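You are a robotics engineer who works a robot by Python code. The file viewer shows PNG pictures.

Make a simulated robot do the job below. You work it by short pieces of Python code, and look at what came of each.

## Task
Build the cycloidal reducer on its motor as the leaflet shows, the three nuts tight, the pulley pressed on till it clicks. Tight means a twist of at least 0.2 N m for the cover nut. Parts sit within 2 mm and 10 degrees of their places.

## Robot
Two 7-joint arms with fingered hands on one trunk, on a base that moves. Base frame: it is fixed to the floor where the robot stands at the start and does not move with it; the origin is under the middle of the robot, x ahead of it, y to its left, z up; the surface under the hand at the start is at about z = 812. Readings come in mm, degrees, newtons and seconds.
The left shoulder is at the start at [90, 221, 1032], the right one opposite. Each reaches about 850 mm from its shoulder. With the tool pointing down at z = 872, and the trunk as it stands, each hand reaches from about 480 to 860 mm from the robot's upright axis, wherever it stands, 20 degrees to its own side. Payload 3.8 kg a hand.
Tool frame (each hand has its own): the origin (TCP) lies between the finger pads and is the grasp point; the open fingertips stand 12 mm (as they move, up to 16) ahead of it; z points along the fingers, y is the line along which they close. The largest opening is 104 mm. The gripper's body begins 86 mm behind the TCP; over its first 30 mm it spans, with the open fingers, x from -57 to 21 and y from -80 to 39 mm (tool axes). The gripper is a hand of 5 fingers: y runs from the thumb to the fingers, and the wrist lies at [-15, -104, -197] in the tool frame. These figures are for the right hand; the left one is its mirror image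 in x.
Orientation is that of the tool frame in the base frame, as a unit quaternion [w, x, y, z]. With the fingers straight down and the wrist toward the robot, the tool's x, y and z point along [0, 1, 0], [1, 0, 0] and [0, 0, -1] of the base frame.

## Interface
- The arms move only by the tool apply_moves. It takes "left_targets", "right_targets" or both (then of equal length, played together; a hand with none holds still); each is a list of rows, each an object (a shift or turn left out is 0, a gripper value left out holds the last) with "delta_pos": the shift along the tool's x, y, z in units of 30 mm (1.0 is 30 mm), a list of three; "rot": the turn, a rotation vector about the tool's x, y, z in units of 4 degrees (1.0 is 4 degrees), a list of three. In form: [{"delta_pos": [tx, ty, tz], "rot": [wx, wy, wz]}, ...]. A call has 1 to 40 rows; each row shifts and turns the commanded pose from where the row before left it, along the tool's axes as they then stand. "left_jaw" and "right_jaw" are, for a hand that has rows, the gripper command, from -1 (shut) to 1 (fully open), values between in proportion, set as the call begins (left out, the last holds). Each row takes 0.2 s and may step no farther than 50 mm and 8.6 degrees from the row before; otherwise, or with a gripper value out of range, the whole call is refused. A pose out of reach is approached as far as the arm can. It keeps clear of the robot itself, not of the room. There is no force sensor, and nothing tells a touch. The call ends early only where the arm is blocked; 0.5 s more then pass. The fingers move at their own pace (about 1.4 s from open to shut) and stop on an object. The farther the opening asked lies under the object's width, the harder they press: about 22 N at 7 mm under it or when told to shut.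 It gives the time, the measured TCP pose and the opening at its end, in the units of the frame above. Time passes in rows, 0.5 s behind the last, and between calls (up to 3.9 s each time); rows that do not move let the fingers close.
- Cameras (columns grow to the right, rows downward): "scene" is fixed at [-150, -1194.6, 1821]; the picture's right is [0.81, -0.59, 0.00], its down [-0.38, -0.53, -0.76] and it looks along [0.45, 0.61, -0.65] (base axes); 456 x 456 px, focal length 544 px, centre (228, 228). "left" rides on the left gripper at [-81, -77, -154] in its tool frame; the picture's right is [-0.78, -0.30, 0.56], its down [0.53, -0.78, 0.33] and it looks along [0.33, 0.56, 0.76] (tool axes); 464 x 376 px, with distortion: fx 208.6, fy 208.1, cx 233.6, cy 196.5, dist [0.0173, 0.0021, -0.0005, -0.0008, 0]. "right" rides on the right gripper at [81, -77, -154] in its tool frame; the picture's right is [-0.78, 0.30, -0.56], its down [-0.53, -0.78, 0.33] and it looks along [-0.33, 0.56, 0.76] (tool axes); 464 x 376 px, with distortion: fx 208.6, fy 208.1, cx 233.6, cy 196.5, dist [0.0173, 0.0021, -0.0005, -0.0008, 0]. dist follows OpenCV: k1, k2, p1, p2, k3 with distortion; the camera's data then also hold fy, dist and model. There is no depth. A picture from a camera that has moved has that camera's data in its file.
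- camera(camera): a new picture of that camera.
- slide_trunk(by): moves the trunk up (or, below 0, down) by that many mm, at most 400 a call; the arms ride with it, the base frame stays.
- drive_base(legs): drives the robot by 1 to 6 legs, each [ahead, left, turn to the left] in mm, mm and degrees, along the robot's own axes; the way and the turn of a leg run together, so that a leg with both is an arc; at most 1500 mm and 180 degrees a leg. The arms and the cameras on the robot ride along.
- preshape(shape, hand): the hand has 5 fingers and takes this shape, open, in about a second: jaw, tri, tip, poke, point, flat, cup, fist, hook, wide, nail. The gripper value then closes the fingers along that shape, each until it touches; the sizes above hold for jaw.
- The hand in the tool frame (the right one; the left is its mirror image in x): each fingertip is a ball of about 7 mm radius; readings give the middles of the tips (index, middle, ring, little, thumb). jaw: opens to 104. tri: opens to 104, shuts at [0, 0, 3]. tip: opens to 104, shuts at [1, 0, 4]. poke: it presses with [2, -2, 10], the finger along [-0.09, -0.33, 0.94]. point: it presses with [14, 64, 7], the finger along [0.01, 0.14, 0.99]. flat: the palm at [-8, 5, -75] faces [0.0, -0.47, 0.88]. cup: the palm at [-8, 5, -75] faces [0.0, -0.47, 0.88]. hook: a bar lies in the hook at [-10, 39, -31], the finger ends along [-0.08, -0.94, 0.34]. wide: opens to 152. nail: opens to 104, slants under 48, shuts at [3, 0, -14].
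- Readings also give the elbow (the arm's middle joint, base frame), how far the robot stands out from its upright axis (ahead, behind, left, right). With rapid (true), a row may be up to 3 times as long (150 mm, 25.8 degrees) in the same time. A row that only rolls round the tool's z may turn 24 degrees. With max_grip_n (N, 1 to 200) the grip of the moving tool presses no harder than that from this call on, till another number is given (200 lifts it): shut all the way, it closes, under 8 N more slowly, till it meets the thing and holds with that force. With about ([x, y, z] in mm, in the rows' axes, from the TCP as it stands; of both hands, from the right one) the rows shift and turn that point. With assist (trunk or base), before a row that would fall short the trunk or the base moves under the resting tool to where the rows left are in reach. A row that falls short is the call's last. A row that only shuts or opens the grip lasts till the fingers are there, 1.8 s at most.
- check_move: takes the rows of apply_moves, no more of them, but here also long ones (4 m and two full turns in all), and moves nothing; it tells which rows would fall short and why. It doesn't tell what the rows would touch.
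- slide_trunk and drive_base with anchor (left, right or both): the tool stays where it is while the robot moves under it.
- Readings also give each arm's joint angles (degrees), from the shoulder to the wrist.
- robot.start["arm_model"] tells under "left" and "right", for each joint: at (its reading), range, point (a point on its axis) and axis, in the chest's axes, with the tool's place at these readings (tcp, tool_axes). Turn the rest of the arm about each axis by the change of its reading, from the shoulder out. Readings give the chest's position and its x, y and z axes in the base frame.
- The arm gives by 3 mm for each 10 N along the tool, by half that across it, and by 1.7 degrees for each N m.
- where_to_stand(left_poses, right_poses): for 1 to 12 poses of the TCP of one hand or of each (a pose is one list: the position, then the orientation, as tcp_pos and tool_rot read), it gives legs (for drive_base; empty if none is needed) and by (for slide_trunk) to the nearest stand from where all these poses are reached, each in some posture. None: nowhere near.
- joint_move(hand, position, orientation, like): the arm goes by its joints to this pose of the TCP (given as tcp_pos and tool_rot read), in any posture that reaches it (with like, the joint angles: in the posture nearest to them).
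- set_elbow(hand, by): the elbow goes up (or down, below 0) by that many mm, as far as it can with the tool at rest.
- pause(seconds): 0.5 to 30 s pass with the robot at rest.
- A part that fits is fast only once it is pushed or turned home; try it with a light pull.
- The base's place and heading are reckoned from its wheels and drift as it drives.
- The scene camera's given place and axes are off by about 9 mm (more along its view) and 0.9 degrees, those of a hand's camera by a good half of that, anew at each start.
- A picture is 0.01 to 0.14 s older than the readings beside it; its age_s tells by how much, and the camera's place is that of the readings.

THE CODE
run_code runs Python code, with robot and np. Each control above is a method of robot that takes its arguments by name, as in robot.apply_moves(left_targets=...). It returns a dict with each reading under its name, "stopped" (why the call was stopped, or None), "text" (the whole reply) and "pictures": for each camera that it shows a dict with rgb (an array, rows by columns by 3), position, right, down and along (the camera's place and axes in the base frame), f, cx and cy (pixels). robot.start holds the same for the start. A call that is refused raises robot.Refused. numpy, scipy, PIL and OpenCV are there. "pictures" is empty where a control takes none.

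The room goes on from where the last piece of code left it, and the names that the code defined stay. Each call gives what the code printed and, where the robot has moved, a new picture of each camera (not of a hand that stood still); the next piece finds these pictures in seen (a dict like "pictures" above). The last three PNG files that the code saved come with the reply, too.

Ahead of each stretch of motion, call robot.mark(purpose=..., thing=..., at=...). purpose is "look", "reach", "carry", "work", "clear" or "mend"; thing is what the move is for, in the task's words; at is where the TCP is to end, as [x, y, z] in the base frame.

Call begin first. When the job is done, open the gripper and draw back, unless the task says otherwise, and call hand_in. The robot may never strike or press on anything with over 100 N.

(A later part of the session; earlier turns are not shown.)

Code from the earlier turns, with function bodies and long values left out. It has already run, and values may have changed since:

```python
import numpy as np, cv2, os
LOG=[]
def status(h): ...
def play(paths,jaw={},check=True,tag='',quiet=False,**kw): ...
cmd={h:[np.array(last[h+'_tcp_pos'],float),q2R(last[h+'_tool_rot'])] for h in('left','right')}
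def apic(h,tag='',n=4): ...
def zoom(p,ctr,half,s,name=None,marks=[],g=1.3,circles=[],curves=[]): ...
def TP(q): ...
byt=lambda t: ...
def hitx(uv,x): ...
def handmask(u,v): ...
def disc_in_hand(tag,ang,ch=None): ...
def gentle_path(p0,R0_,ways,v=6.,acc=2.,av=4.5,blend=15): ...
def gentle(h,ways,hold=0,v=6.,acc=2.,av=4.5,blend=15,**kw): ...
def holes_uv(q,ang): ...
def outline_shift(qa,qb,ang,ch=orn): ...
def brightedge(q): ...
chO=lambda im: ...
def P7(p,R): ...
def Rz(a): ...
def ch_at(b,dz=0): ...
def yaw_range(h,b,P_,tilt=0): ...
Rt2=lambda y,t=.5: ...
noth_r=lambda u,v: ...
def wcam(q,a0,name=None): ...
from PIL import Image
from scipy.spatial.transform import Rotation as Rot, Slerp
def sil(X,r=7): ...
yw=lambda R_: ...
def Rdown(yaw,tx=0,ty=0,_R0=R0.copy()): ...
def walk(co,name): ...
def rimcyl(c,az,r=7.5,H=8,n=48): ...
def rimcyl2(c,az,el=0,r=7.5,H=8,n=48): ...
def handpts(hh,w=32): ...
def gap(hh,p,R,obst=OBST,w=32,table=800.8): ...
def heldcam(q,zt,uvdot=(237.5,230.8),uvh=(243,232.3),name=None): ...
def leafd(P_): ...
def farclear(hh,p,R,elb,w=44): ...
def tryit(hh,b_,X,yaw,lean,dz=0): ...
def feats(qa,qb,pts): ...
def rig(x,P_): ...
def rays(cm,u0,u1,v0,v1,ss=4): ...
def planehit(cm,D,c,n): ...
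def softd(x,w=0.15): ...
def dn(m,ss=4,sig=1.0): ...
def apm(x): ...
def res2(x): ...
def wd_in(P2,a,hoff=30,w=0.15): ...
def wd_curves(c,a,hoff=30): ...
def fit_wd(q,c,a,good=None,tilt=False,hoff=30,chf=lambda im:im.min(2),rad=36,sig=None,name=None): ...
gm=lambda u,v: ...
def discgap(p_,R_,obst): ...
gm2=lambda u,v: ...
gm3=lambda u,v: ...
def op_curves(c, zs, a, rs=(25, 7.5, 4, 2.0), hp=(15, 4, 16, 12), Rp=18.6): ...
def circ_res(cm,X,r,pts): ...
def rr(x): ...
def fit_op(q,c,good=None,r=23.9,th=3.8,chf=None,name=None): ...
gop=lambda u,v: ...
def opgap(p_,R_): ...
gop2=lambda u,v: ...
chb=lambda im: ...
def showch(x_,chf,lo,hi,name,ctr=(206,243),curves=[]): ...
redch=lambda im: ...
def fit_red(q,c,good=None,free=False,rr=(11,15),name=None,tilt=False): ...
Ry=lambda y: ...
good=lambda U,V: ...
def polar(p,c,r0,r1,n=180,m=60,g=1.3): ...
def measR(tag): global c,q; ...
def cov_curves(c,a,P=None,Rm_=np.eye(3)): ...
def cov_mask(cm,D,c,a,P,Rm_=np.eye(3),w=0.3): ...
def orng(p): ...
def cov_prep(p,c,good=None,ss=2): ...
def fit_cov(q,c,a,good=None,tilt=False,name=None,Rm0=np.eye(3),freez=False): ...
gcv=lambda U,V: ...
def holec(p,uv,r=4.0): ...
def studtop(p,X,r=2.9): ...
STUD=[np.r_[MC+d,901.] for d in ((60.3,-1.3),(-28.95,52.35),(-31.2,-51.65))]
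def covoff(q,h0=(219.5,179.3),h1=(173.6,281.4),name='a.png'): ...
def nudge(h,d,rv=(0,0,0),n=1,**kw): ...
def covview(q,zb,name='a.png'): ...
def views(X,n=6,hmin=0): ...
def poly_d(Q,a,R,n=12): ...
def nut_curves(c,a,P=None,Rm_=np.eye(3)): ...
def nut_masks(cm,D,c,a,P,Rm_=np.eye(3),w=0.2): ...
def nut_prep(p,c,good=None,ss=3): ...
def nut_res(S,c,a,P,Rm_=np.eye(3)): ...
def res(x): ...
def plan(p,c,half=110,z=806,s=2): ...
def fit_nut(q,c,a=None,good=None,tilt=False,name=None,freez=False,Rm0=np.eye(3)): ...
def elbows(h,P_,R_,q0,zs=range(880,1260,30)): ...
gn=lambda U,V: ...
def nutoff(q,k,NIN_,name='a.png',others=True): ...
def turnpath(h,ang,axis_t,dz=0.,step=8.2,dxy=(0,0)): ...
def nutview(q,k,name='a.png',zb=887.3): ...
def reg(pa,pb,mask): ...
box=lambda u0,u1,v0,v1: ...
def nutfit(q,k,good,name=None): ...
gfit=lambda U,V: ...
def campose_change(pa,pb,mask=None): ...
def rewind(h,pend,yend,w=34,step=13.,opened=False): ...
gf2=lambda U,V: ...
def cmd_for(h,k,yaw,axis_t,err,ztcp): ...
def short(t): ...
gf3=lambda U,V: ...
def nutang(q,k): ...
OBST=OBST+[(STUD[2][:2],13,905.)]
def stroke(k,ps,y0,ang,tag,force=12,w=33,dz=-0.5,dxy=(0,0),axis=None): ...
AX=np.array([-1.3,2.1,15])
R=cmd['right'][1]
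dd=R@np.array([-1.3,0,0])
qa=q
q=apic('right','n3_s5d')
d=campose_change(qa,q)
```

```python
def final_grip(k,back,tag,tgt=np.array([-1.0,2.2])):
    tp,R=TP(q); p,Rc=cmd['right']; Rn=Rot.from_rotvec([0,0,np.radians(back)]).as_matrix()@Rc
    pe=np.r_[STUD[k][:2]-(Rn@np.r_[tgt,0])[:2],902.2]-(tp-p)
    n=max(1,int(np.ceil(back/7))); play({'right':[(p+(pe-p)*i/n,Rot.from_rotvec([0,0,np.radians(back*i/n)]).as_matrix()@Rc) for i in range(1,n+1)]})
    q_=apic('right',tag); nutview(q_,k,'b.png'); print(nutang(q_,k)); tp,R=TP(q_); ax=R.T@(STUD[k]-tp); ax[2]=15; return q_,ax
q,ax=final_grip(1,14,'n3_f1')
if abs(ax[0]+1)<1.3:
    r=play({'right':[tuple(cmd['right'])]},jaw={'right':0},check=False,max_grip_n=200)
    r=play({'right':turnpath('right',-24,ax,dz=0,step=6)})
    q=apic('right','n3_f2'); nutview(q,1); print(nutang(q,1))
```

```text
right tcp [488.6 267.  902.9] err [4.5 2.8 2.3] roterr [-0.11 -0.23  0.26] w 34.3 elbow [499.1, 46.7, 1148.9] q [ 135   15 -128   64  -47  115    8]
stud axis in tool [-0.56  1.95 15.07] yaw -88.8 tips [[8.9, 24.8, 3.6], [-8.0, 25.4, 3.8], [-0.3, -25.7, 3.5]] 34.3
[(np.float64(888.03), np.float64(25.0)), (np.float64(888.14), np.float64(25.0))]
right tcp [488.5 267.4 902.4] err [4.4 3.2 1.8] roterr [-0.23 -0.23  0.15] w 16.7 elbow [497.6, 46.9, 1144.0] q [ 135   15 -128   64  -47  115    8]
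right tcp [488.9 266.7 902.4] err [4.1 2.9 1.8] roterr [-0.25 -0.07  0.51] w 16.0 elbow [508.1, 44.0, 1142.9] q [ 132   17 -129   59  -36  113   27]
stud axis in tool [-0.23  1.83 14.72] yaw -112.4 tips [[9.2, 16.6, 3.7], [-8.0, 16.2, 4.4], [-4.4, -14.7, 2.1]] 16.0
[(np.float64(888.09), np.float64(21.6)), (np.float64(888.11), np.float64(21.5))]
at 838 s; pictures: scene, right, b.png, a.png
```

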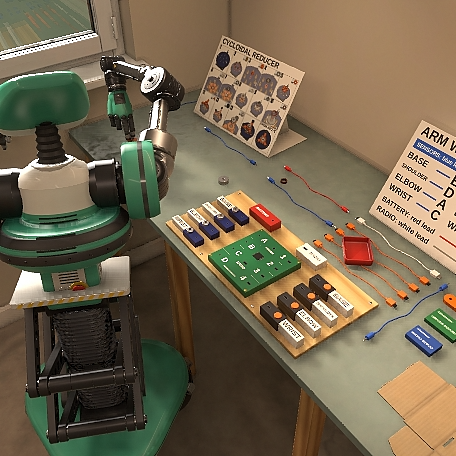

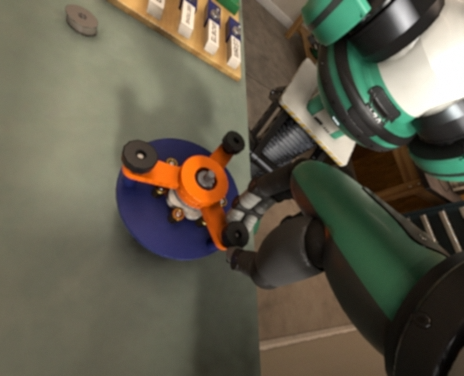

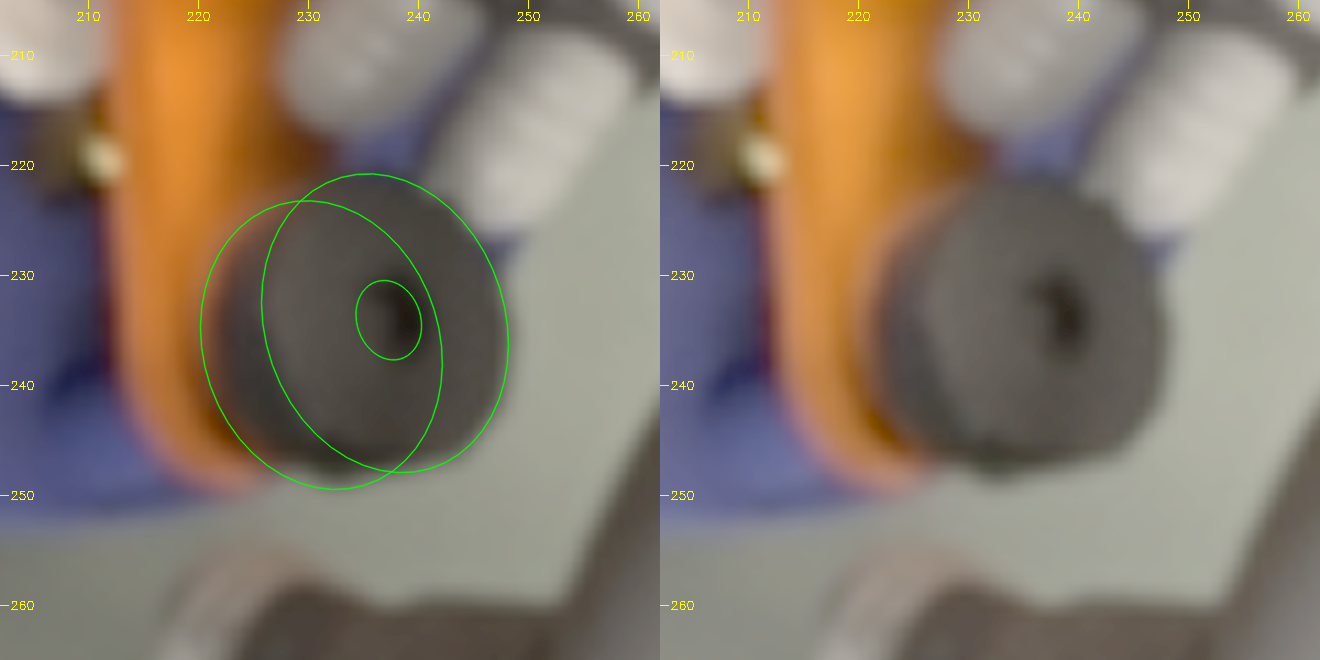

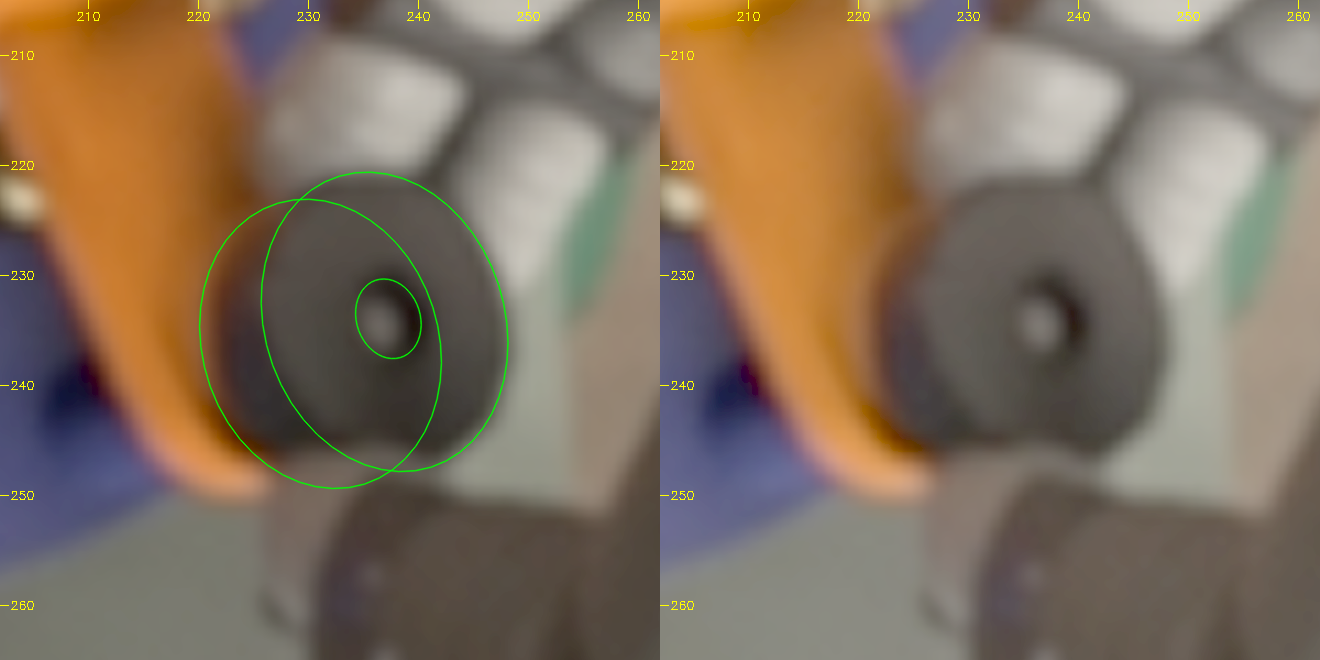

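```python
status('right')
```

```text
right tcp [488.9 266.7 902.4] err [4.1 2.9 1.8] roterr [-0.25 -0.07  0.51] w 16.0 elbow [508.1, 44.0, 1142.9] q [ 132   17 -129   59  -36  113   27]
at 838 s; pictures: none, as the robot has not moved
```

```python
robot.mark(purpose='work',thing='third nut',at=[488.9,266.7,902.4])
play({'right':turnpath('right',-12,np.array([-0.5,2,15]),step=6)})
qa=apic('right','n3_f3'); nutview(qa,1); print(nutang(qa,1))
```

```text
right tcp [490.3 265.9 902.1] err [5.2 2.4 1.5] roterr [-0.18 -0.18  0.81] w 14.8 elbow [520.1, 32.5, 1139.1] q [ 133   20 -129   60  -32  110   38]
stud axis in tool [-1.05  1.64 15.55] yaw -124.1 tips [[9.1, 14.6, 4.2], [-6.3, 17.3, 3.9], [-1.3, -16.2, 3.3]] 14.8
[(np.float64(888.73), np.float64(16.0)), (np.float64(888.73), np.float64(17.2))]
at 839 s; pictures: scene, right, a.png
```

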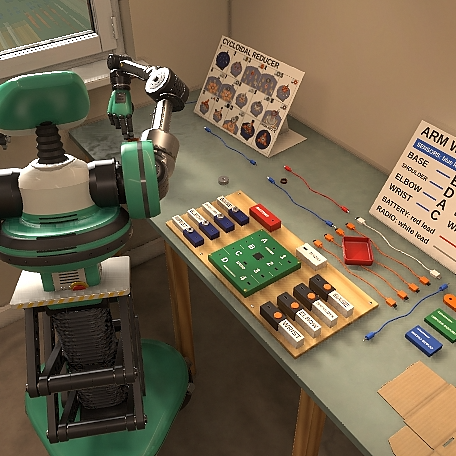

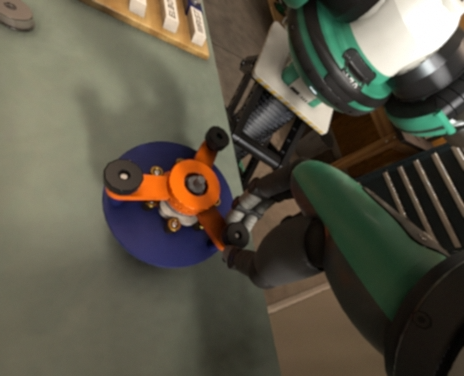

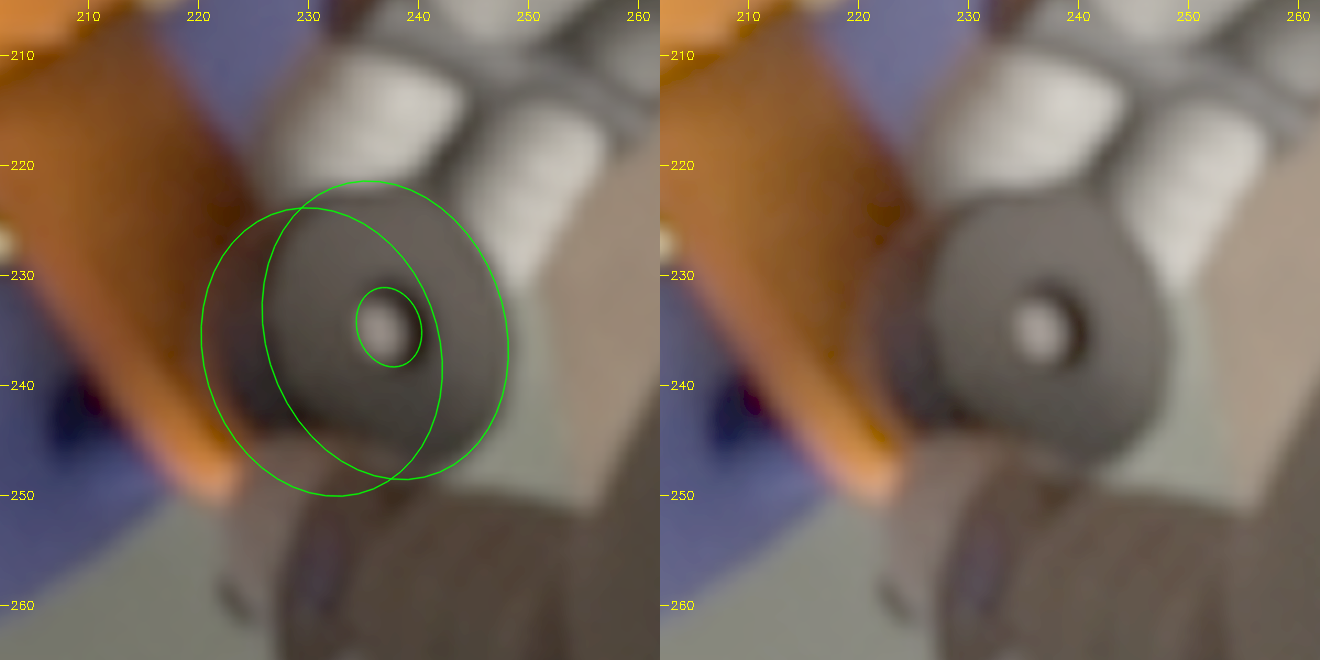

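```python
robot.mark(purpose='clear',thing='third nut',at=[490,266,902.4])
play({'right':[tuple(cmd['right'])]},jaw={'right':38},check=False)
q=apic('right','n3_f4'); nutview(q,1); d=campose_change(qa,q); print(nutang(q,1)); print('twist',-d[5]/1.7, 'tool shift',TP(q)[1].T@d[:3])
```

```text
right tcp [490.4 266.2 902.5] err [5.3 2.7 1.9] roterr [-0.29 -0.15  0.45] w 38.7 elbow [516.7, 33.9, 1140.4] q [ 132   20 -129   59  -32  110   38]
stud axis in tool [-0.98  1.97 15.83] yaw -124.5 tips [[9.6, 25.5, 3.5], [-8.1, 26.8, 4.2], [-0.7, -27.1, 3.0]] 38.7
n 80 hand moved [0.18 0.35 0.74] turned [ 0.053  0.027 -0.369] med 0.096
[(np.float64(888.03), np.float64(16.9)), (np.float64(888.1), np.float64(16.2))]
twist 0.21723850541556144 tool shift [-0.04741452 -0.39468703 -0.74438163]
at 841 s; pictures: scene, right, a.png
```

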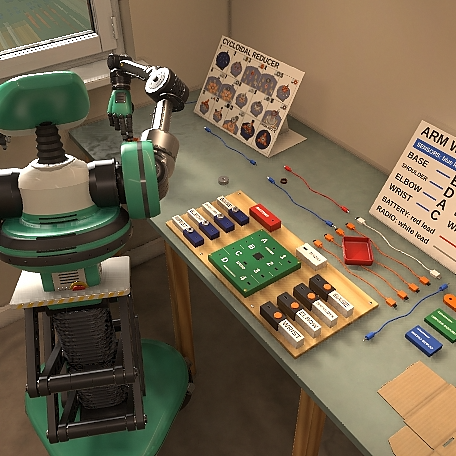

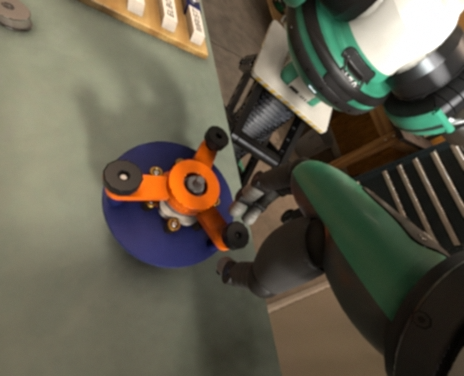

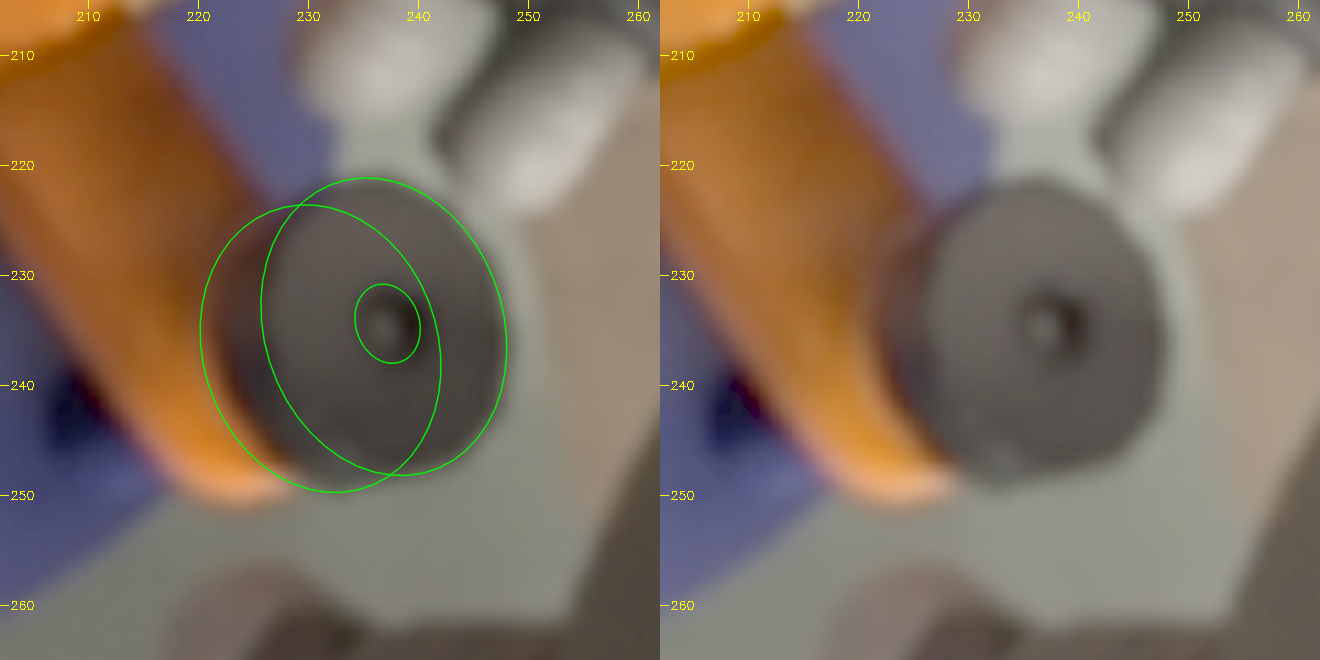

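```python
robot.mark(purpose='work',thing='third nut',at=[490,266,902.4])
q,ax=final_grip(1,33,'n3_f5'); print(ax)
```

```text
right tcp [487.8 266.4 901.2] err [3.5 1.8 1.5] roterr [0.   0.11 0.17] w 38.7 elbow [500.9, 44.9, 1149.3] q [ 135   15 -129   64  -45  115   10]
stud axis in tool [-0.8   2.32 13.72] yaw -91.8 tips [[9.6, 25.5, 3.5], [-8.1, 26.8, 4.2], [-0.7, -27.1, 3.0]] 38.7
[(np.float64(887.54), np.float64(19.0)), (np.float64(887.71), np.float64(17.5))]
[-0.83578686  2.29946877 15.        ]
at 843 s; pictures: scene, right, b.png
```

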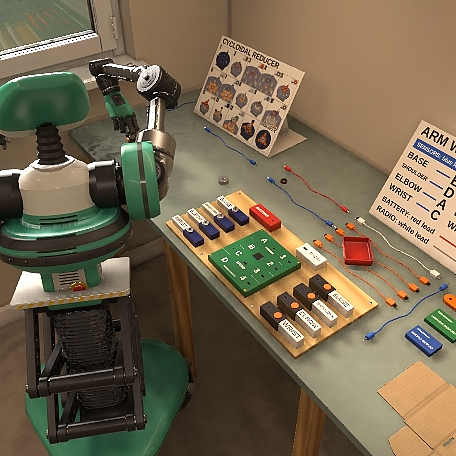

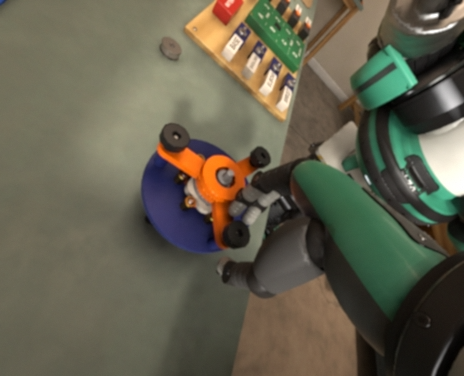

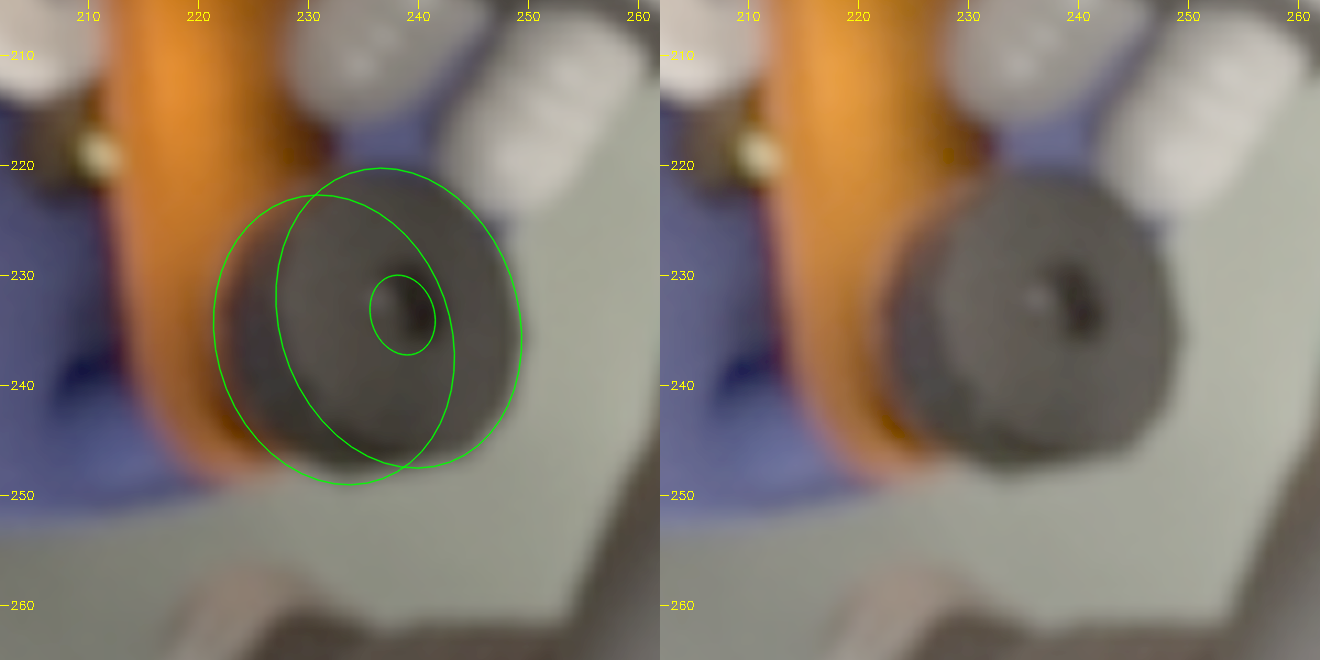

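```python
play({'right':[tuple(cmd['right'])]},jaw={'right':0},check=False,max_grip_n=200)
play({'right':turnpath('right',-24,ax,dz=0.5,step=6)})
qa=apic('right','n3_f6'); nutview(qa,1); print(nutang(qa,1))
```

```text
right tcp [487.6 265.9 901.4] err [3.3 1.3 1.7] roterr [-0.11  0.12  0.05] w 19.0 elbow [500.9, 44.9, 1149.3] q [ 135   15 -129   63  -45  115   10]
right tcp [488.  265.9 901.6] err [2.8 1.9 1.4] roterr [-0.2   0.16  0.57] w 15.9 elbow [513.8, 43.1, 1141.1] q [ 133   18 -129   60  -35  113   30]
stud axis in tool [-0.4   1.98 14.58] yaw -115.4 tips [[9.8, 15.5, 3.5], [-7.3, 15.9, 3.6], [-4.9, -15.2, 2.6]] 15.9
[(np.float64(888.1), np.float64(18.3)), (np.float64(888.01), np.float64(18.6))]
at 846 s; pictures: scene, right, a.png
```

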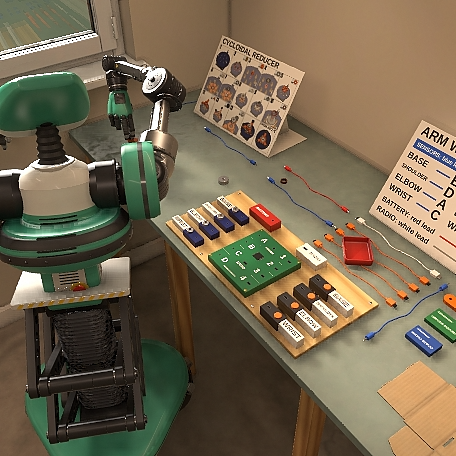

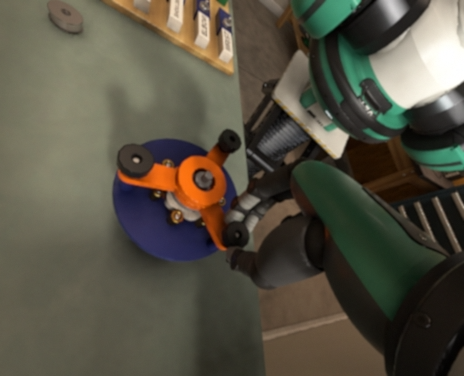

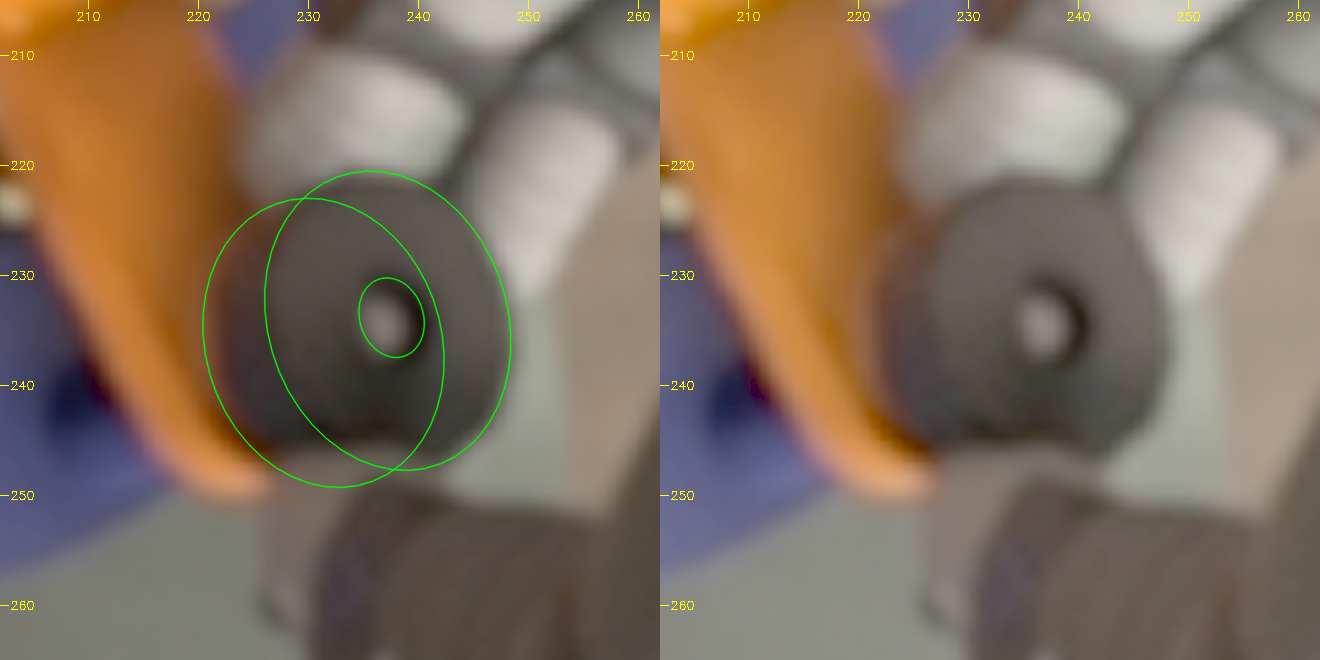

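```python
for p_ in LOG[-60:]:
    try:
        tp,R=TP(p_); print(p_['i'],p_['tag'],tp.round(1),round(yw(R),1),p_['tips'][[0,1,4]].tolist(),p_['w'])
    except Exception as e: print(e)
```

```text
308 n2_40 [577.7 207.6 902.6] 77.3 [[8.5, 16.8, 4.0], [-8.8, 15.0, 3.8], [-0.5, -14.6, 3.3]] 16.6
309 n2_41 [575.7 209.3 902.6] 32.5 [[8.9, 16.0, 3.3], [-8.4, 17.2, 4.4], [-2.4, -15.4, 2.5]] 15.4
310 n2_42 [575.8 209.8 902.3] 12.7 [[8.9, 16.0, 3.3], [-9.4, 16.1, 4.8], [-1.4, -15.1, 2.5]] 15.3
311 n2_43 [575.6 206.5 902.8] -27.4 [[10.7, 16.4, 4.5], [-9.1, 11.3, 1.4], [-2.9, -15.3, 3.0]] 13.8
312 n2_44 [576.3 208.8 902.6] -27.7 [[9.6, 25.1, 4.4], [-8.3, 24.7, 3.7], [-0.7, -26.0, 2.2]] 36.0
313 n2_45 [574.4 210.5 902.4] 21.5 [[9.6, 25.1, 4.4], [-8.3, 24.7, 3.7], [-0.7, -26.0, 2.2]] 36.3
314 n2_46 [574.5 210.9 902.3] 21.5 [[8.9, 16.1, 4.1], [-9.3, 17.8, 4.5], [0.3, -16.3, 2.9]] 19.2
315 n2_47 [574.7 213.1 902.1] -0.1 [[10.2, 14.1, 4.0], [-9.6, 17.7, 4.2], [-4.2, -13.9, 2.0]] 16.3
316 n2_48 [576.3 212.9 902. ] -13.7 [[8.7, 13.9, 3.8], [-9.6, 17.7, 4.2], [-6.1, -14.8, 2.3]] 16.4
317 n2_49 [577.2 211.  901.4] -14.3 [[9.1, 26.3, 4.3], [-8.8, 26.3, 3.9], [0.1, -26.1, 2.8]] 37.8
318 n1_1 [491.8 -16.9 851. ] -82.7 [[9.1, 26.3, 4.3], [-8.8, 26.3, 3.9], [0.1, -26.1, 2.8]] 37.2
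319 n1_2 [491.5 -19.5 816.3] -82.6 [[9.1, 26.3, 4.3], [-8.8, 26.3, 3.9], [0.1, -26.1, 2.8]] 37.2
320 n1_3 [491.6 -19.3 816.2] -82.7 [[9.4, 18.0, 3.8], [-7.8, 17.5, 3.4], [-0.1, -17.4, 2.7]] 20.2
321 n1_4 [485.4 157.4 922.7] 95.2 [[8.6, 16.7, 3.9], [-7.8, 17.5, 3.4], [-0.1, -17.4, 2.7]] 18.3
322 n1_5 [485.8 158.  911.2] 95.3 [[8.6, 16.7, 3.9], [-9.6, 16.0, 3.6], [-0.1, -17.4, 2.7]] 17.5
323 n1_6 [486.  157.5 904.4] 95.1 [[9.0, 18.4, 3.7], [-9.6, 16.0, 3.6], [-0.1, -17.4, 2.7]] 18.9
324 n1_7 [488.7 160.4 905.2] -134.5 [[8.1, 17.2, 4.6], [-9.6, 16.0, 3.6], [-0.5, -16.6, 2.5]] 17.8
325 n1_s2 [489.7 159.8 905.5] -134.2 [[9.0, 15.8, 4.0], [-9.4, 18.3, 3.8], [1.5, -16.2, 1.6]] 19.4
326 n1_s3 [488.5 161.2 904.9] -134.4 [[9.0, 17.9, 4.0], [-8.7, 16.6, 3.6], [-0.5, -14.9, 2.7]] 19.3
327 n1_s4 [489.  161.7 905.2] -134.3 [[9.1, 17.8, 3.4], [-9.0, 17.9, 3.9], [1.6, -15.2, 1.9]] 21.0
328 n1_s5 [487.2 162.7 903.5] -54.3 [[7.2, 16.3, 3.7], [-9.5, 16.4, 3.5], [0.2, -16.0, 2.4]] 19.8
329 n1_s5b [488.5 162.1 903.3] -99.3 [[8.6, 16.1, 4.1], [-9.5, 16.4, 3.5], [0.5, -14.8, 1.9]] 18.6
330 n1_s5c [490.  160.5 903.6] -137.0 [[7.6, 15.9, 3.4], [-8.9, 18.6, 3.5], [0.5, -14.8, 1.9]] 17.6
331 n1_6a [487.6 164.1 902.1] -29.9 [[9.1, 24.1, 4.2], [-8.8, 24.1, 3.6], [0.0, -24.3, 2.6]] 31.8
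332 n1_6b [490.8 164.3 901.4] -74.7 [[9.8, 11.7, 2.4], [-9.4, 19.0, 3.7], [-4.5, -15.1, 1.4]] 16.2
333 n1_6c [489.4 163.5 901.9] -75.0 [[8.9, 25.5, 3.6], [-7.9, 26.0, 3.9], [-0.7, -25.5, 3.0]] 35.6
334 n1_6d [487.6 162.7 902.4] -75.0 [[8.9, 25.5, 3.6], [-7.9, 26.0, 3.9], [-0.7, -25.5, 3.0]] 35.6
335 n1_6e [490.1 161.  902. ] -108.8 [[9.2, 14.1, 2.9], [-10.3, 16.8, 4.0], [-4.6, -15.4, 2.2]] 16.5
336 n1_6f [490.1 160.  902.2] -120.8 [[8.1, 14.5, 2.8], [-8.7, 17.2, 4.3], [-3.7, -15.5, 1.9]] 17.2
337 n1_6g [490.  160.6 902.6] -121.2 [[8.9, 25.6, 3.8], [-9.4, 24.8, 3.9], [0.2, -25.7, 3.3]] 36.6
338 n1_7a [486.9 163.5 902. ] -77.8 [[8.9, 25.6, 3.8], [-9.4, 24.8, 3.9], [0.0, -25.1, 3.0]] 34.6
339 n1_7b [490.6 161.5 902.1] -113.9 [[9.3, 15.7, 3.8], [-9.5, 17.5, 3.7], [-1.1, -13.5, 1.6]] 16.4
340 n1_7c [489.7 154.  901.7] -133.9 [[7.0, 10.0, 1.9], [-9.5, 15.2, 3.2], [11.9, 5.4, -5.0]] 15.0
341 n1_7d [490.3 160.1 913.7] -134.0 [[8.1, 25.3, 4.0], [-8.7, 24.5, 4.1], [-0.3, -26.2, 3.6]] 36.6
342 n3_1 [681.9 444.8 858.6] 28.0 [[8.1, 25.3, 4.0], [-8.7, 24.5, 4.1], [-0.3, -26.2, 3.6]] 36.6
343 n3_2 [682.5 448.2 813.8] 32.8 [[8.1, 25.3, 4.0], [-8.7, 24.5, 4.1], [-0.3, -26.2, 3.6]] 36.6
344 n3_3 [682.3 448.3 815.9] 32.8 [[7.4, 16.1, 3.6], [-8.0, 15.7, 3.7], [-0.3, -18.8, 2.6]] 21.6
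345 n3_4 [662.6 420.2 859.6] 41.1 [[7.4, 16.1, 3.6], [-8.0, 15.7, 3.7], [-0.4, -18.0, 1.7]] 21.6
346 n3_5 [485.9 262.3 922.2] 101.9 [[9.4, 16.4, 4.1], [-9.0, 15.4, 3.7], [1.8, -18.0, 3.4]] 18.9
347 n3_6 [488.1 261.5 919.8] 102.0 [[9.2, 17.8, 4.7], [-9.0, 15.4, 3.7], [0.5, -16.6, 3.0]] 19.6
348 n3_7 [487.5 261.8 911.7] 102.0 [[8.5, 16.1, 3.9], [-9.0, 17.7, 3.6], [-0.9, -17.5, 3.2]] 18.3
349 n3_8 [487.7 261.9 904.6] 102.0 [[9.3, 16.3, 3.9], [-8.2, 16.9, 4.7], [-0.9, -17.5, 3.2]] 17.1
350 n3_9 [490.6 264.1 904.7] -138.1 [[8.9, 15.4, 4.1], [-9.6, 15.3, 3.8], [-0.2, -16.6, 3.3]] 18.8
351 n3_s2o [487.  261.8 905.2] 101.7 [[9.4, 23.0, 4.7], [-9.2, 23.7, 4.4], [-1.0, -23.9, 3.3]] 33.7
352 n3_s2 [492.4 263.9 904.4] -138.0 [[9.4, 15.8, 4.0], [-10.0, 17.8, 3.8], [0.5, -16.2, 2.6]] 20.8
353 n3_s3o [487.1 261.8 904.2] 102.2 [[8.7, 24.7, 3.6], [-8.7, 22.2, 4.0], [-0.2, -23.4, 2.2]] 34.9
354 n3_s3 [491.4 263.7 904.5] -138.1 [[9.3, 16.3, 5.1], [-9.1, 16.8, 3.7], [-1.1, -17.4, 1.7]] 20.7
355 n3_s4o [487.8 261.6 904.8] 102.3 [[8.3, 24.8, 4.3], [-9.4, 24.5, 3.9], [-0.4, -23.2, 2.5]] 35.0
356 n3_s4 [491.4 264.8 904.5] -138.1 [[9.3, 16.7, 4.5], [-8.7, 17.8, 3.8], [0.9, -16.3, 2.5]] 18.7
357 n3_s5o [487.8 262.  903.1] 102.3 [[8.6, 22.7, 3.7], [-7.9, 23.7, 3.9], [0.2, -24.1, 2.5]] 32.4
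358 n3_s5 [489.3 265.6 902.8] -47.8 [[8.7, 16.0, 3.9], [-8.8, 17.0, 4.2], [-0.3, -16.1, 2.5]] 19.4
359 n3_s5b [491.2 266.  902.3] -82.5 [[8.3, 14.8, 2.8], [-8.8, 17.0, 4.2], [-2.9, -15.4, 2.4]] 17.6
360 n3_s5c [492.7 264.9 902.3] -102.8 [[7.8, 14.7, 2.9], [-7.4, 17.7, 4.4], [3.5, -15.4, 1.9]] 17.4
361 n3_s5d [491.1 266.  902.2] -102.8 [[8.9, 24.8, 3.6], [-8.0, 25.4, 3.8], [-0.3, -25.7, 3.5]] 34.8
362 n3_f1 [489.  265.7 902.4] -88.8 [[8.9, 24.8, 3.6], [-8.0, 25.4, 3.8], [-0.3, -25.7, 3.5]] 34.3
363 n3_f2 [489.5 265.4 902. ] -112.4 [[9.2, 16.6, 3.7], [-8.0, 16.2, 4.4], [-4.4, -14.7, 2.1]] 16.0
364 n3_f3 [490.3 264.6 902.8] -124.1 [[9.1, 14.6, 4.2], [-6.3, 17.3, 3.9], [-1.3, -16.2, 3.3]] 14.8
365 n3_f4 [490.5 264.9 903.1] -124.5 [[9.6, 25.5, 3.5], [-8.1, 26.8, 4.2], [-0.7, -27.1, 3.0]] 38.7
366 n3_f5 [489.5 266.  901. ] -91.8 [[9.6, 25.5, 3.5], [-8.1, 26.8, 4.2], [-0.7, -27.1, 3.0]] 38.7
367 n3_f6 [489.8 265.4 901.9] -115.4 [[9.8, 15.5, 3.5], [-7.3, 15.9, 3.6], [-4.9, -15.2, 2.6]] 15.9
at 846 s; pictures: none, as the robot has not moved
```

```python
tp,R=TP(qa); ax=R.T@(STUD[1]-tp); ax[2]=15
play({'right':turnpath('right',-10,ax,step=5)})
qb=apic('right','n3_f7'); nutview(qb,1); print(nutang(qb,1))
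```

```text
right tcp [490.9 265.3 902. ] err [5.5 1.5 1.8] roterr [-0.14 -0.44  0.36] w 15.8 elbow [519.3, 33.8, 1139.9] q [ 133   20 -129   60  -32  110   39]
stud axis in tool [-1.66  2.12 14.96] yaw -125.6 tips [[9.3, 15.4, 4.7], [-9.0, 16.9, 2.7], [0.3, -16.2, 3.8]] 15.8
[(np.float64(888.57), np.float64(13.7)), (np.float64(888.46), np.float64(14.3))]
at 847 s; pictures: scene, right, a.png
```

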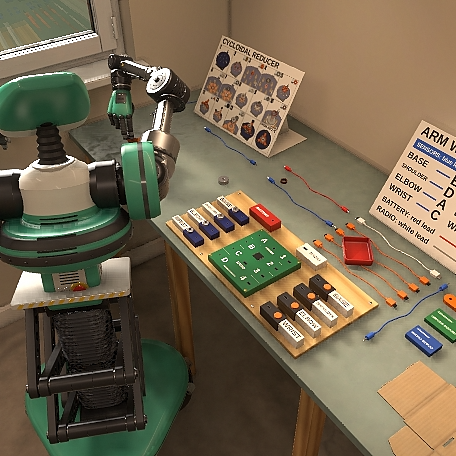

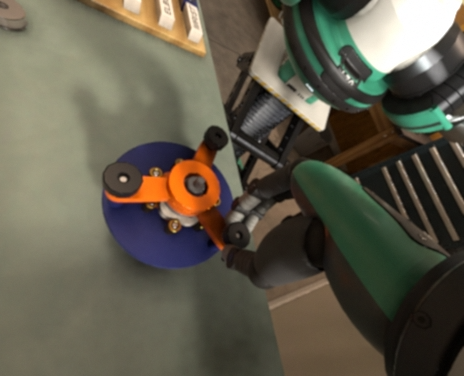

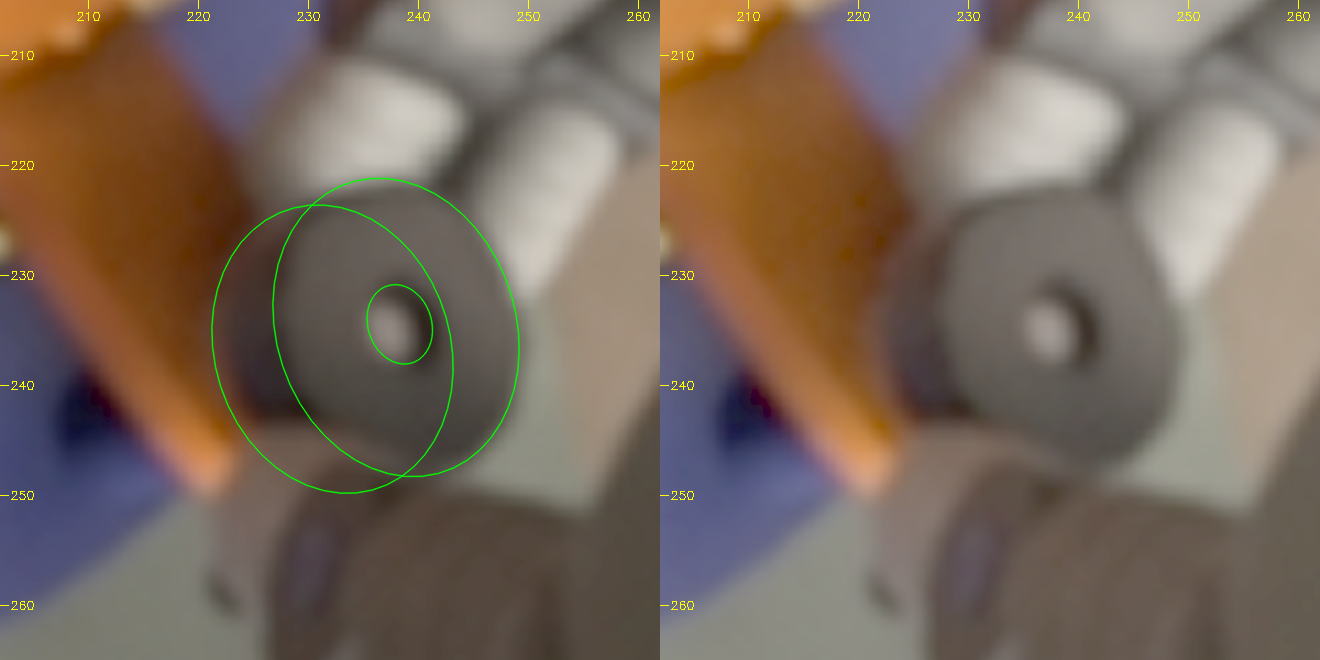

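```python
play({'right':[tuple(cmd['right'])]},jaw={'right':38},check=False)
q=apic('right','n3_f8'); nutview(q,1); d=campose_change(qb,q); print(nutang(q,1)); print('twist',-d[5]/1.7, 'tool shift',TP(q)[1].T@d[:3])
q4=byt('n3_f4'); d2=campose_change(q4,q)
Image.fromarray(np.hstack([zoom(q4,np.r_[STUD[1][:2],902],20,16,g=2.2),zoom(q,np.r_[STUD[1][:2],902],20,16,g=2.2)])).save('b.png')
```

```text
right tcp [489.3 266.4 901.9] err [3.9 2.6 1.7] roterr [-0.22 -0.29  0.11] w 38.2 elbow [519.3, 33.8, 1139.9] q [ 133   20 -129   60  -31  110   39]
stud axis in tool [-0.15  2.49 15.43] yaw -125.9 tips [[9.0, 26.7, 4.0], [-8.8, 26.9, 4.1], [-0.5, -26.9, 3.5]] 38.2
n 71 hand moved [-0.69  1.33  1.51] turned [ 0.246  0.091 -0.393] med 0.221
[(np.float64(888.23), np.float64(15.1)), (np.float64(888.25), np.float64(13.0))]
twist 0.2309425839854871 tool shift [-1.32865236 -0.67300206 -1.51686065]
n 75 hand moved [-0.48  0.43 -0.31] turned [ 0.193 -0.143 -1.299] med 0.165
at 849 s; pictures: scene, right, a.png, b.png
```

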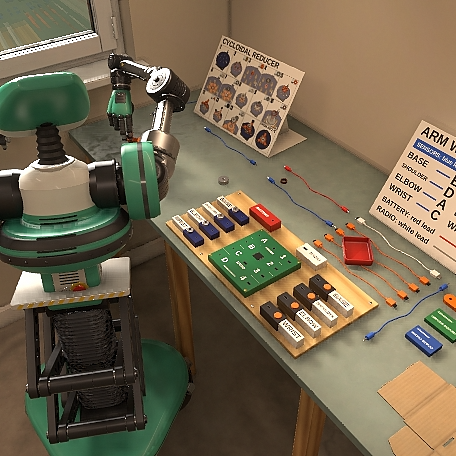

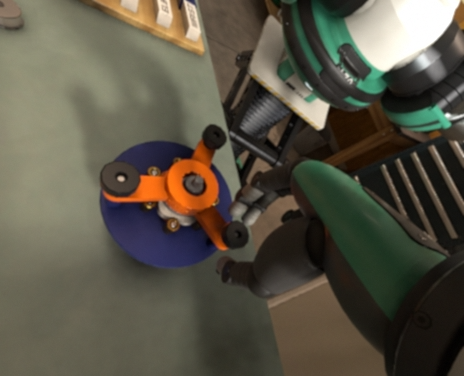

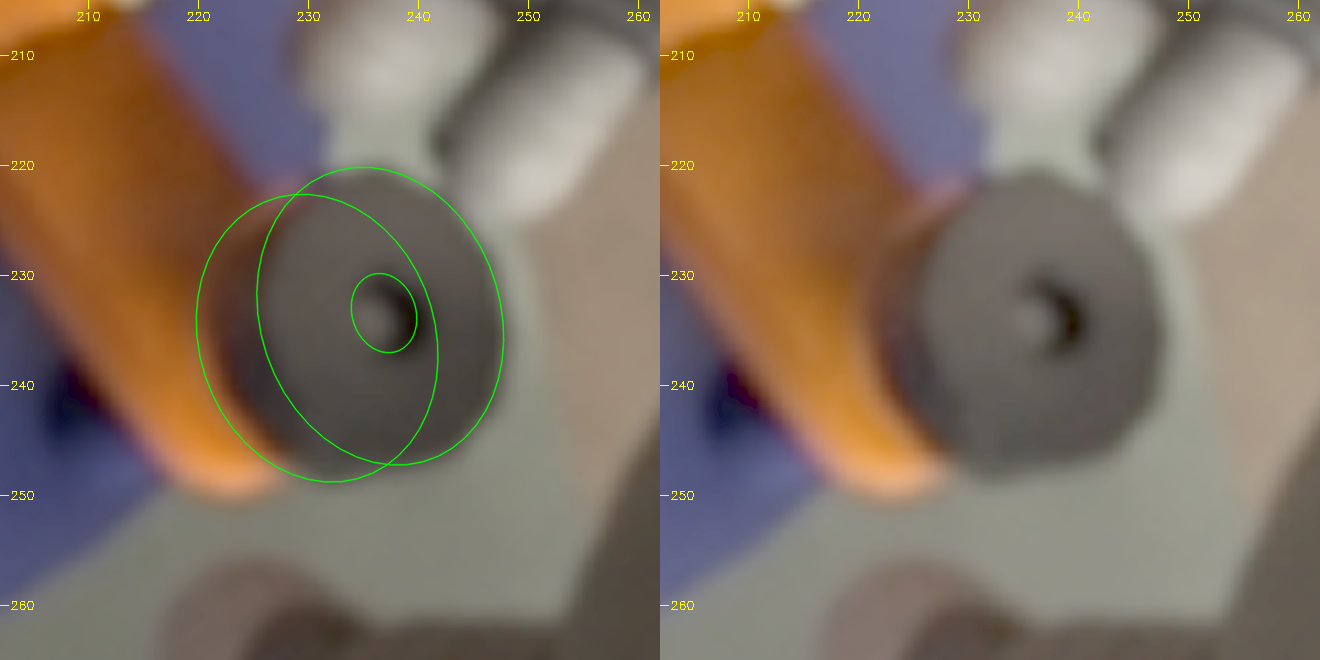

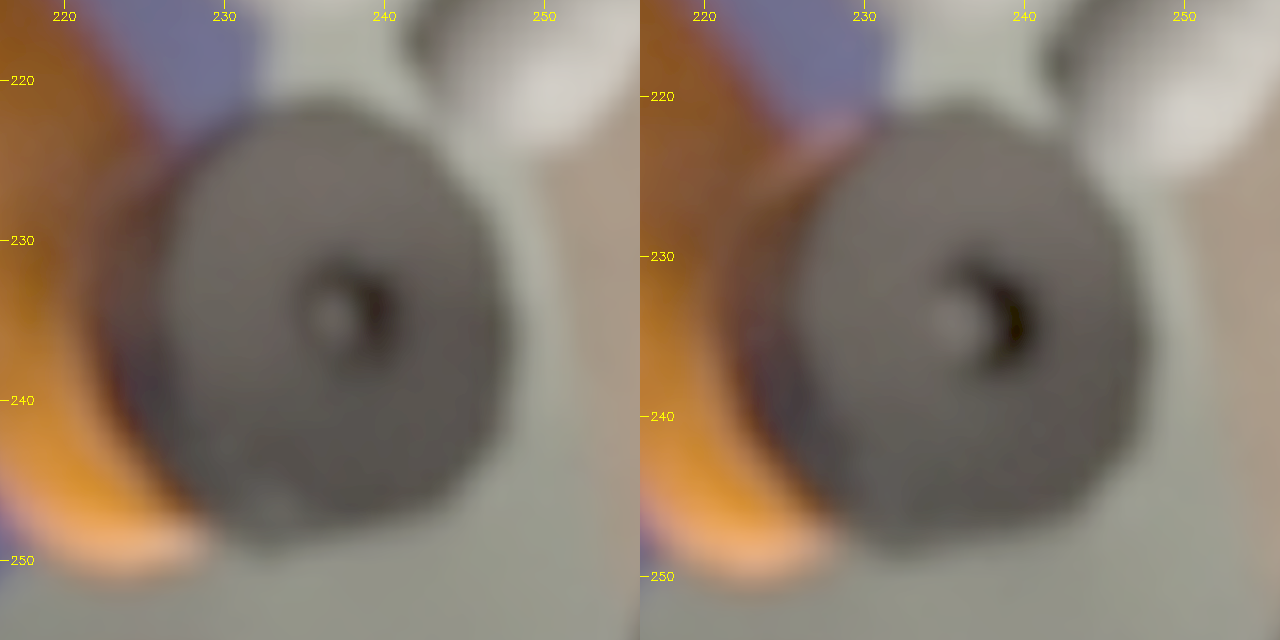

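```python
for k,tags in ((0,['n2_45','n2_46','n2_47','n2_48','n2_49']),(2,['n1_6d','n1_6e','n1_6f','n1_6g','n1_7a','n1_7b','n1_7d']),(1,['n3_f1','n3_f2','n3_f3','n3_f4','n3_f5','n3_f6','n3_f7','n3_f8'])):
    for t in tags:
        p_=byt(t); tp,R=TP(p_); a=nutang(p_,k); ang=np.angle(np.mean([np.exp(1j*np.radians(x[1]*12)) for x in a]),deg=True)/12%30
        W=tp+p_['tips'][[0,1,4]]@R.T; dirs=np.degrees(np.arctan2(W[:,1]-STUD[k][1],W[:,0]-STUD[k][0]))
        print(t,'yaw',round(yw(R),1),'nut',round(ang,1),'rel',round((yw(R)-ang)%30,1),'axis',(R.T@(STUD[k]-tp))[:2].round(1),'z',tp[2].round(1),'tip phase',((dirs-ang)%30).round(0),'thumb x',p_['tips'][4][0])
import inspect
```

```text
n2_45 yaw 21.5 nut 18.4 rel 3.1 axis [-1.7  3.1] z 902.4 tip phase [ 0. 16.  1.] thumb x -0.7
n2_46 yaw 21.5 nut 17.8 rel 3.7 axis [-2.   2.8] z 902.3 tip phase [13.  8. 27.] thumb x 0.3
n2_47 yaw -0.1 nut 13.2 rel 16.8 axis [-3.   3.2] z 902.1 tip phase [ 7. 22. 21.] thumb x -4.2
n2_48 yaw -13.7 nut 16.2 rel 0.1 axis [-2.3  2.1] z 902.0 tip phase [13.  5. 13.] thumb x -6.1
n2_49 yaw -14.3 nut 16.0 rel 29.7 axis [-0.7  0.8] z 901.4 tip phase [21. 12. 28.] thumb x 0.1
n1_6d yaw -75.0 nut 10.1 rel 5.0 axis [-2.   2.5] z 902.4 tip phase [ 0. 21.  2.] thumb x -0.7
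n1_6e yaw -108.8 nut 9.9 rel 1.3 axis [-3.2  2.3] z 902.0 tip phase [18.  5.  6.] thumb x -4.6
n1_6f yaw -120.8 nut 1.3 rel 27.9 axis [-3.1  2.1] z 902.2 tip phase [10.  8. 30.] thumb x -3.7
n1_6g yaw -121.2 nut 2.7 rel 26.1 axis [-2.7  2.6] z 902.6 tip phase [23.  9. 20.] thumb x 0.2
n1_7a yaw -77.8 nut 28.6 rel 13.7 axis [-1.3  3.6] z 902.0 tip phase [ 8. 23. 11.] thumb x 0.0
n1_7b yaw -113.9 nut 26.2 rel 9.9 axis [-3.2  3.3] z 902.1 tip phase [25. 16.  3.] thumb x -1.1
n1_7d yaw -134.0 nut 22.2 rel 23.8 axis [-2.6  3. ] z 913.7 tip phase [19.  8. 19.] thumb x -0.3
n3_f1 yaw -88.8 nut 25.0 rel 6.2 axis [-0.5  1.9] z 902.4 tip phase [29. 19.  6.] thumb x -0.3
n3_f2 yaw -112.4 nut 21.6 rel 16.0 axis [-0.2  1.8] z 902.0 tip phase [19. 18.  0.] thumb x -4.4
n3_f3 yaw -124.1 nut 16.6 rel 9.3 axis [-1.   1.6] z 902.8 tip phase [17. 21. 10.] thumb x -1.3
n3_f4 yaw -124.5 nut 16.5 rel 8.9 axis [-0.9  2. ] z 903.1 tip phase [ 3. 23.  8.] thumb x -0.7
n3_f5 yaw -91.8 nut 18.2 rel 10.0 axis [-0.8  2.3] z 901.0 tip phase [ 4. 23. 10.] thumb x -0.7
n3_f6 yaw -115.4 nut 18.5 rel 16.1 axis [-0.4  2. ] z 901.9 tip phase [23. 20.  1.] thumb x -4.9
n3_f7 yaw -125.6 nut 14.0 rel 10.4 axis [-1.6  2.1] z 902.3 tip phase [20. 14.  5.] thumb x 0.3
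n3_f8 yaw -125.9 nut 14.0 rel 10.0 axis [-0.1  2.5] z 902.7 tip phase [ 1. 20. 11.] thumb x -0.5
at 849 s; pictures: none, as the robot has not moved
```

```python
tp,R=TP(q)
for y_ in (-110,-95,-85,-75.5):
    Rn=Rdown(y_); pe=np.r_[STUD[1][:2]-(Rn@np.r_[-1.6,2.4,0])[:2],902.2]
    print(y_,[round(gap('right',pe,Rn,[o for o in OBST if np.linalg.norm(o[0][:2]-STUD[1][:2])>5],w=w_),1) for w_ in (38,33)])
print([(np.round(o[0],0),o[1],o[2]) for o in OBST]); print(yw(cmd['right'][1]))
```

```text
-110 [np.float64(5.5), np.float64(6.4)]
-95 [np.float64(1.9), np.float64(3.6)]
-85 [np.float64(1.1), np.float64(3.1)]
-75.5 [np.float64(1.6), np.float64(3.6)]
[(array([518., 211.]), 71, 856), (array([518., 211.]), 41, 871), (array([578., 211.]), 7, 879.3), (array([487., 264.]), 7, 879.3), (array([487., 159.]), 7, 879.3), (array([578., 211.]), 3, 900.8), (array([487., 264.]), 3, 900.8), (array([487., 159.]), 3, 900.8), (array([518., 211.]), 25, 897.0), (array([518., 211.]), 4, 907.0), (array([578., 210.]), 13, 905.0), (array([668., -28.]), 19, 816), (array([486., 160.]), 13, 905.0)]
-126.0
at 849 s; pictures: none, as the robot has not moved
```

```python
robot.mark(purpose='work',thing='third nut',at=[489,265,902.4])
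tp,R=TP(q); p,Rc=cmd['right']; back=50.5; Rn=Rot.from_rotvec([0,0,np.radians(back)]).as_matrix()@Rc
pe=np.r_[STUD[1][:2]-(Rn@np.r_[-1.6,2.4,0])[:2],902.8]-(tp-p)
n=7; play({'right':[(p+(pe-p)*i/n,Rot.from_rotvec([0,0,np.radians(back*i/n)]).as_matrix()@Rc) for i in range(1,n+1)]},jaw={'right':33})
q=apic('right','n3_g1'); nutview(q,1,'b.png'); print(nutang(q,1)); tp,R=TP(q); ax=R.T@(STUD[1]-tp); ax[2]=15
```

```text
right tcp [490.7 268.7 902.1] err [5.8 4.1 1.9] roterr [ 0.01 -0.11  0.09] w 32.9 elbow [496.6, 42.2, 1155.7] q [ 137   15 -128   69  -53  114   -2]
stud axis in tool [-1.93  3.07 15.27] yaw -75.3 tips [[8.9, 22.6, 3.7], [-8.9, 24.5, 3.8], [0.1, -24.6, 3.8]] 32.9
[(np.float64(888.78), np.float64(13.5)), (np.float64(889.36), np.float64(10.7))]
at 851 s; pictures: scene, right, b.png
```

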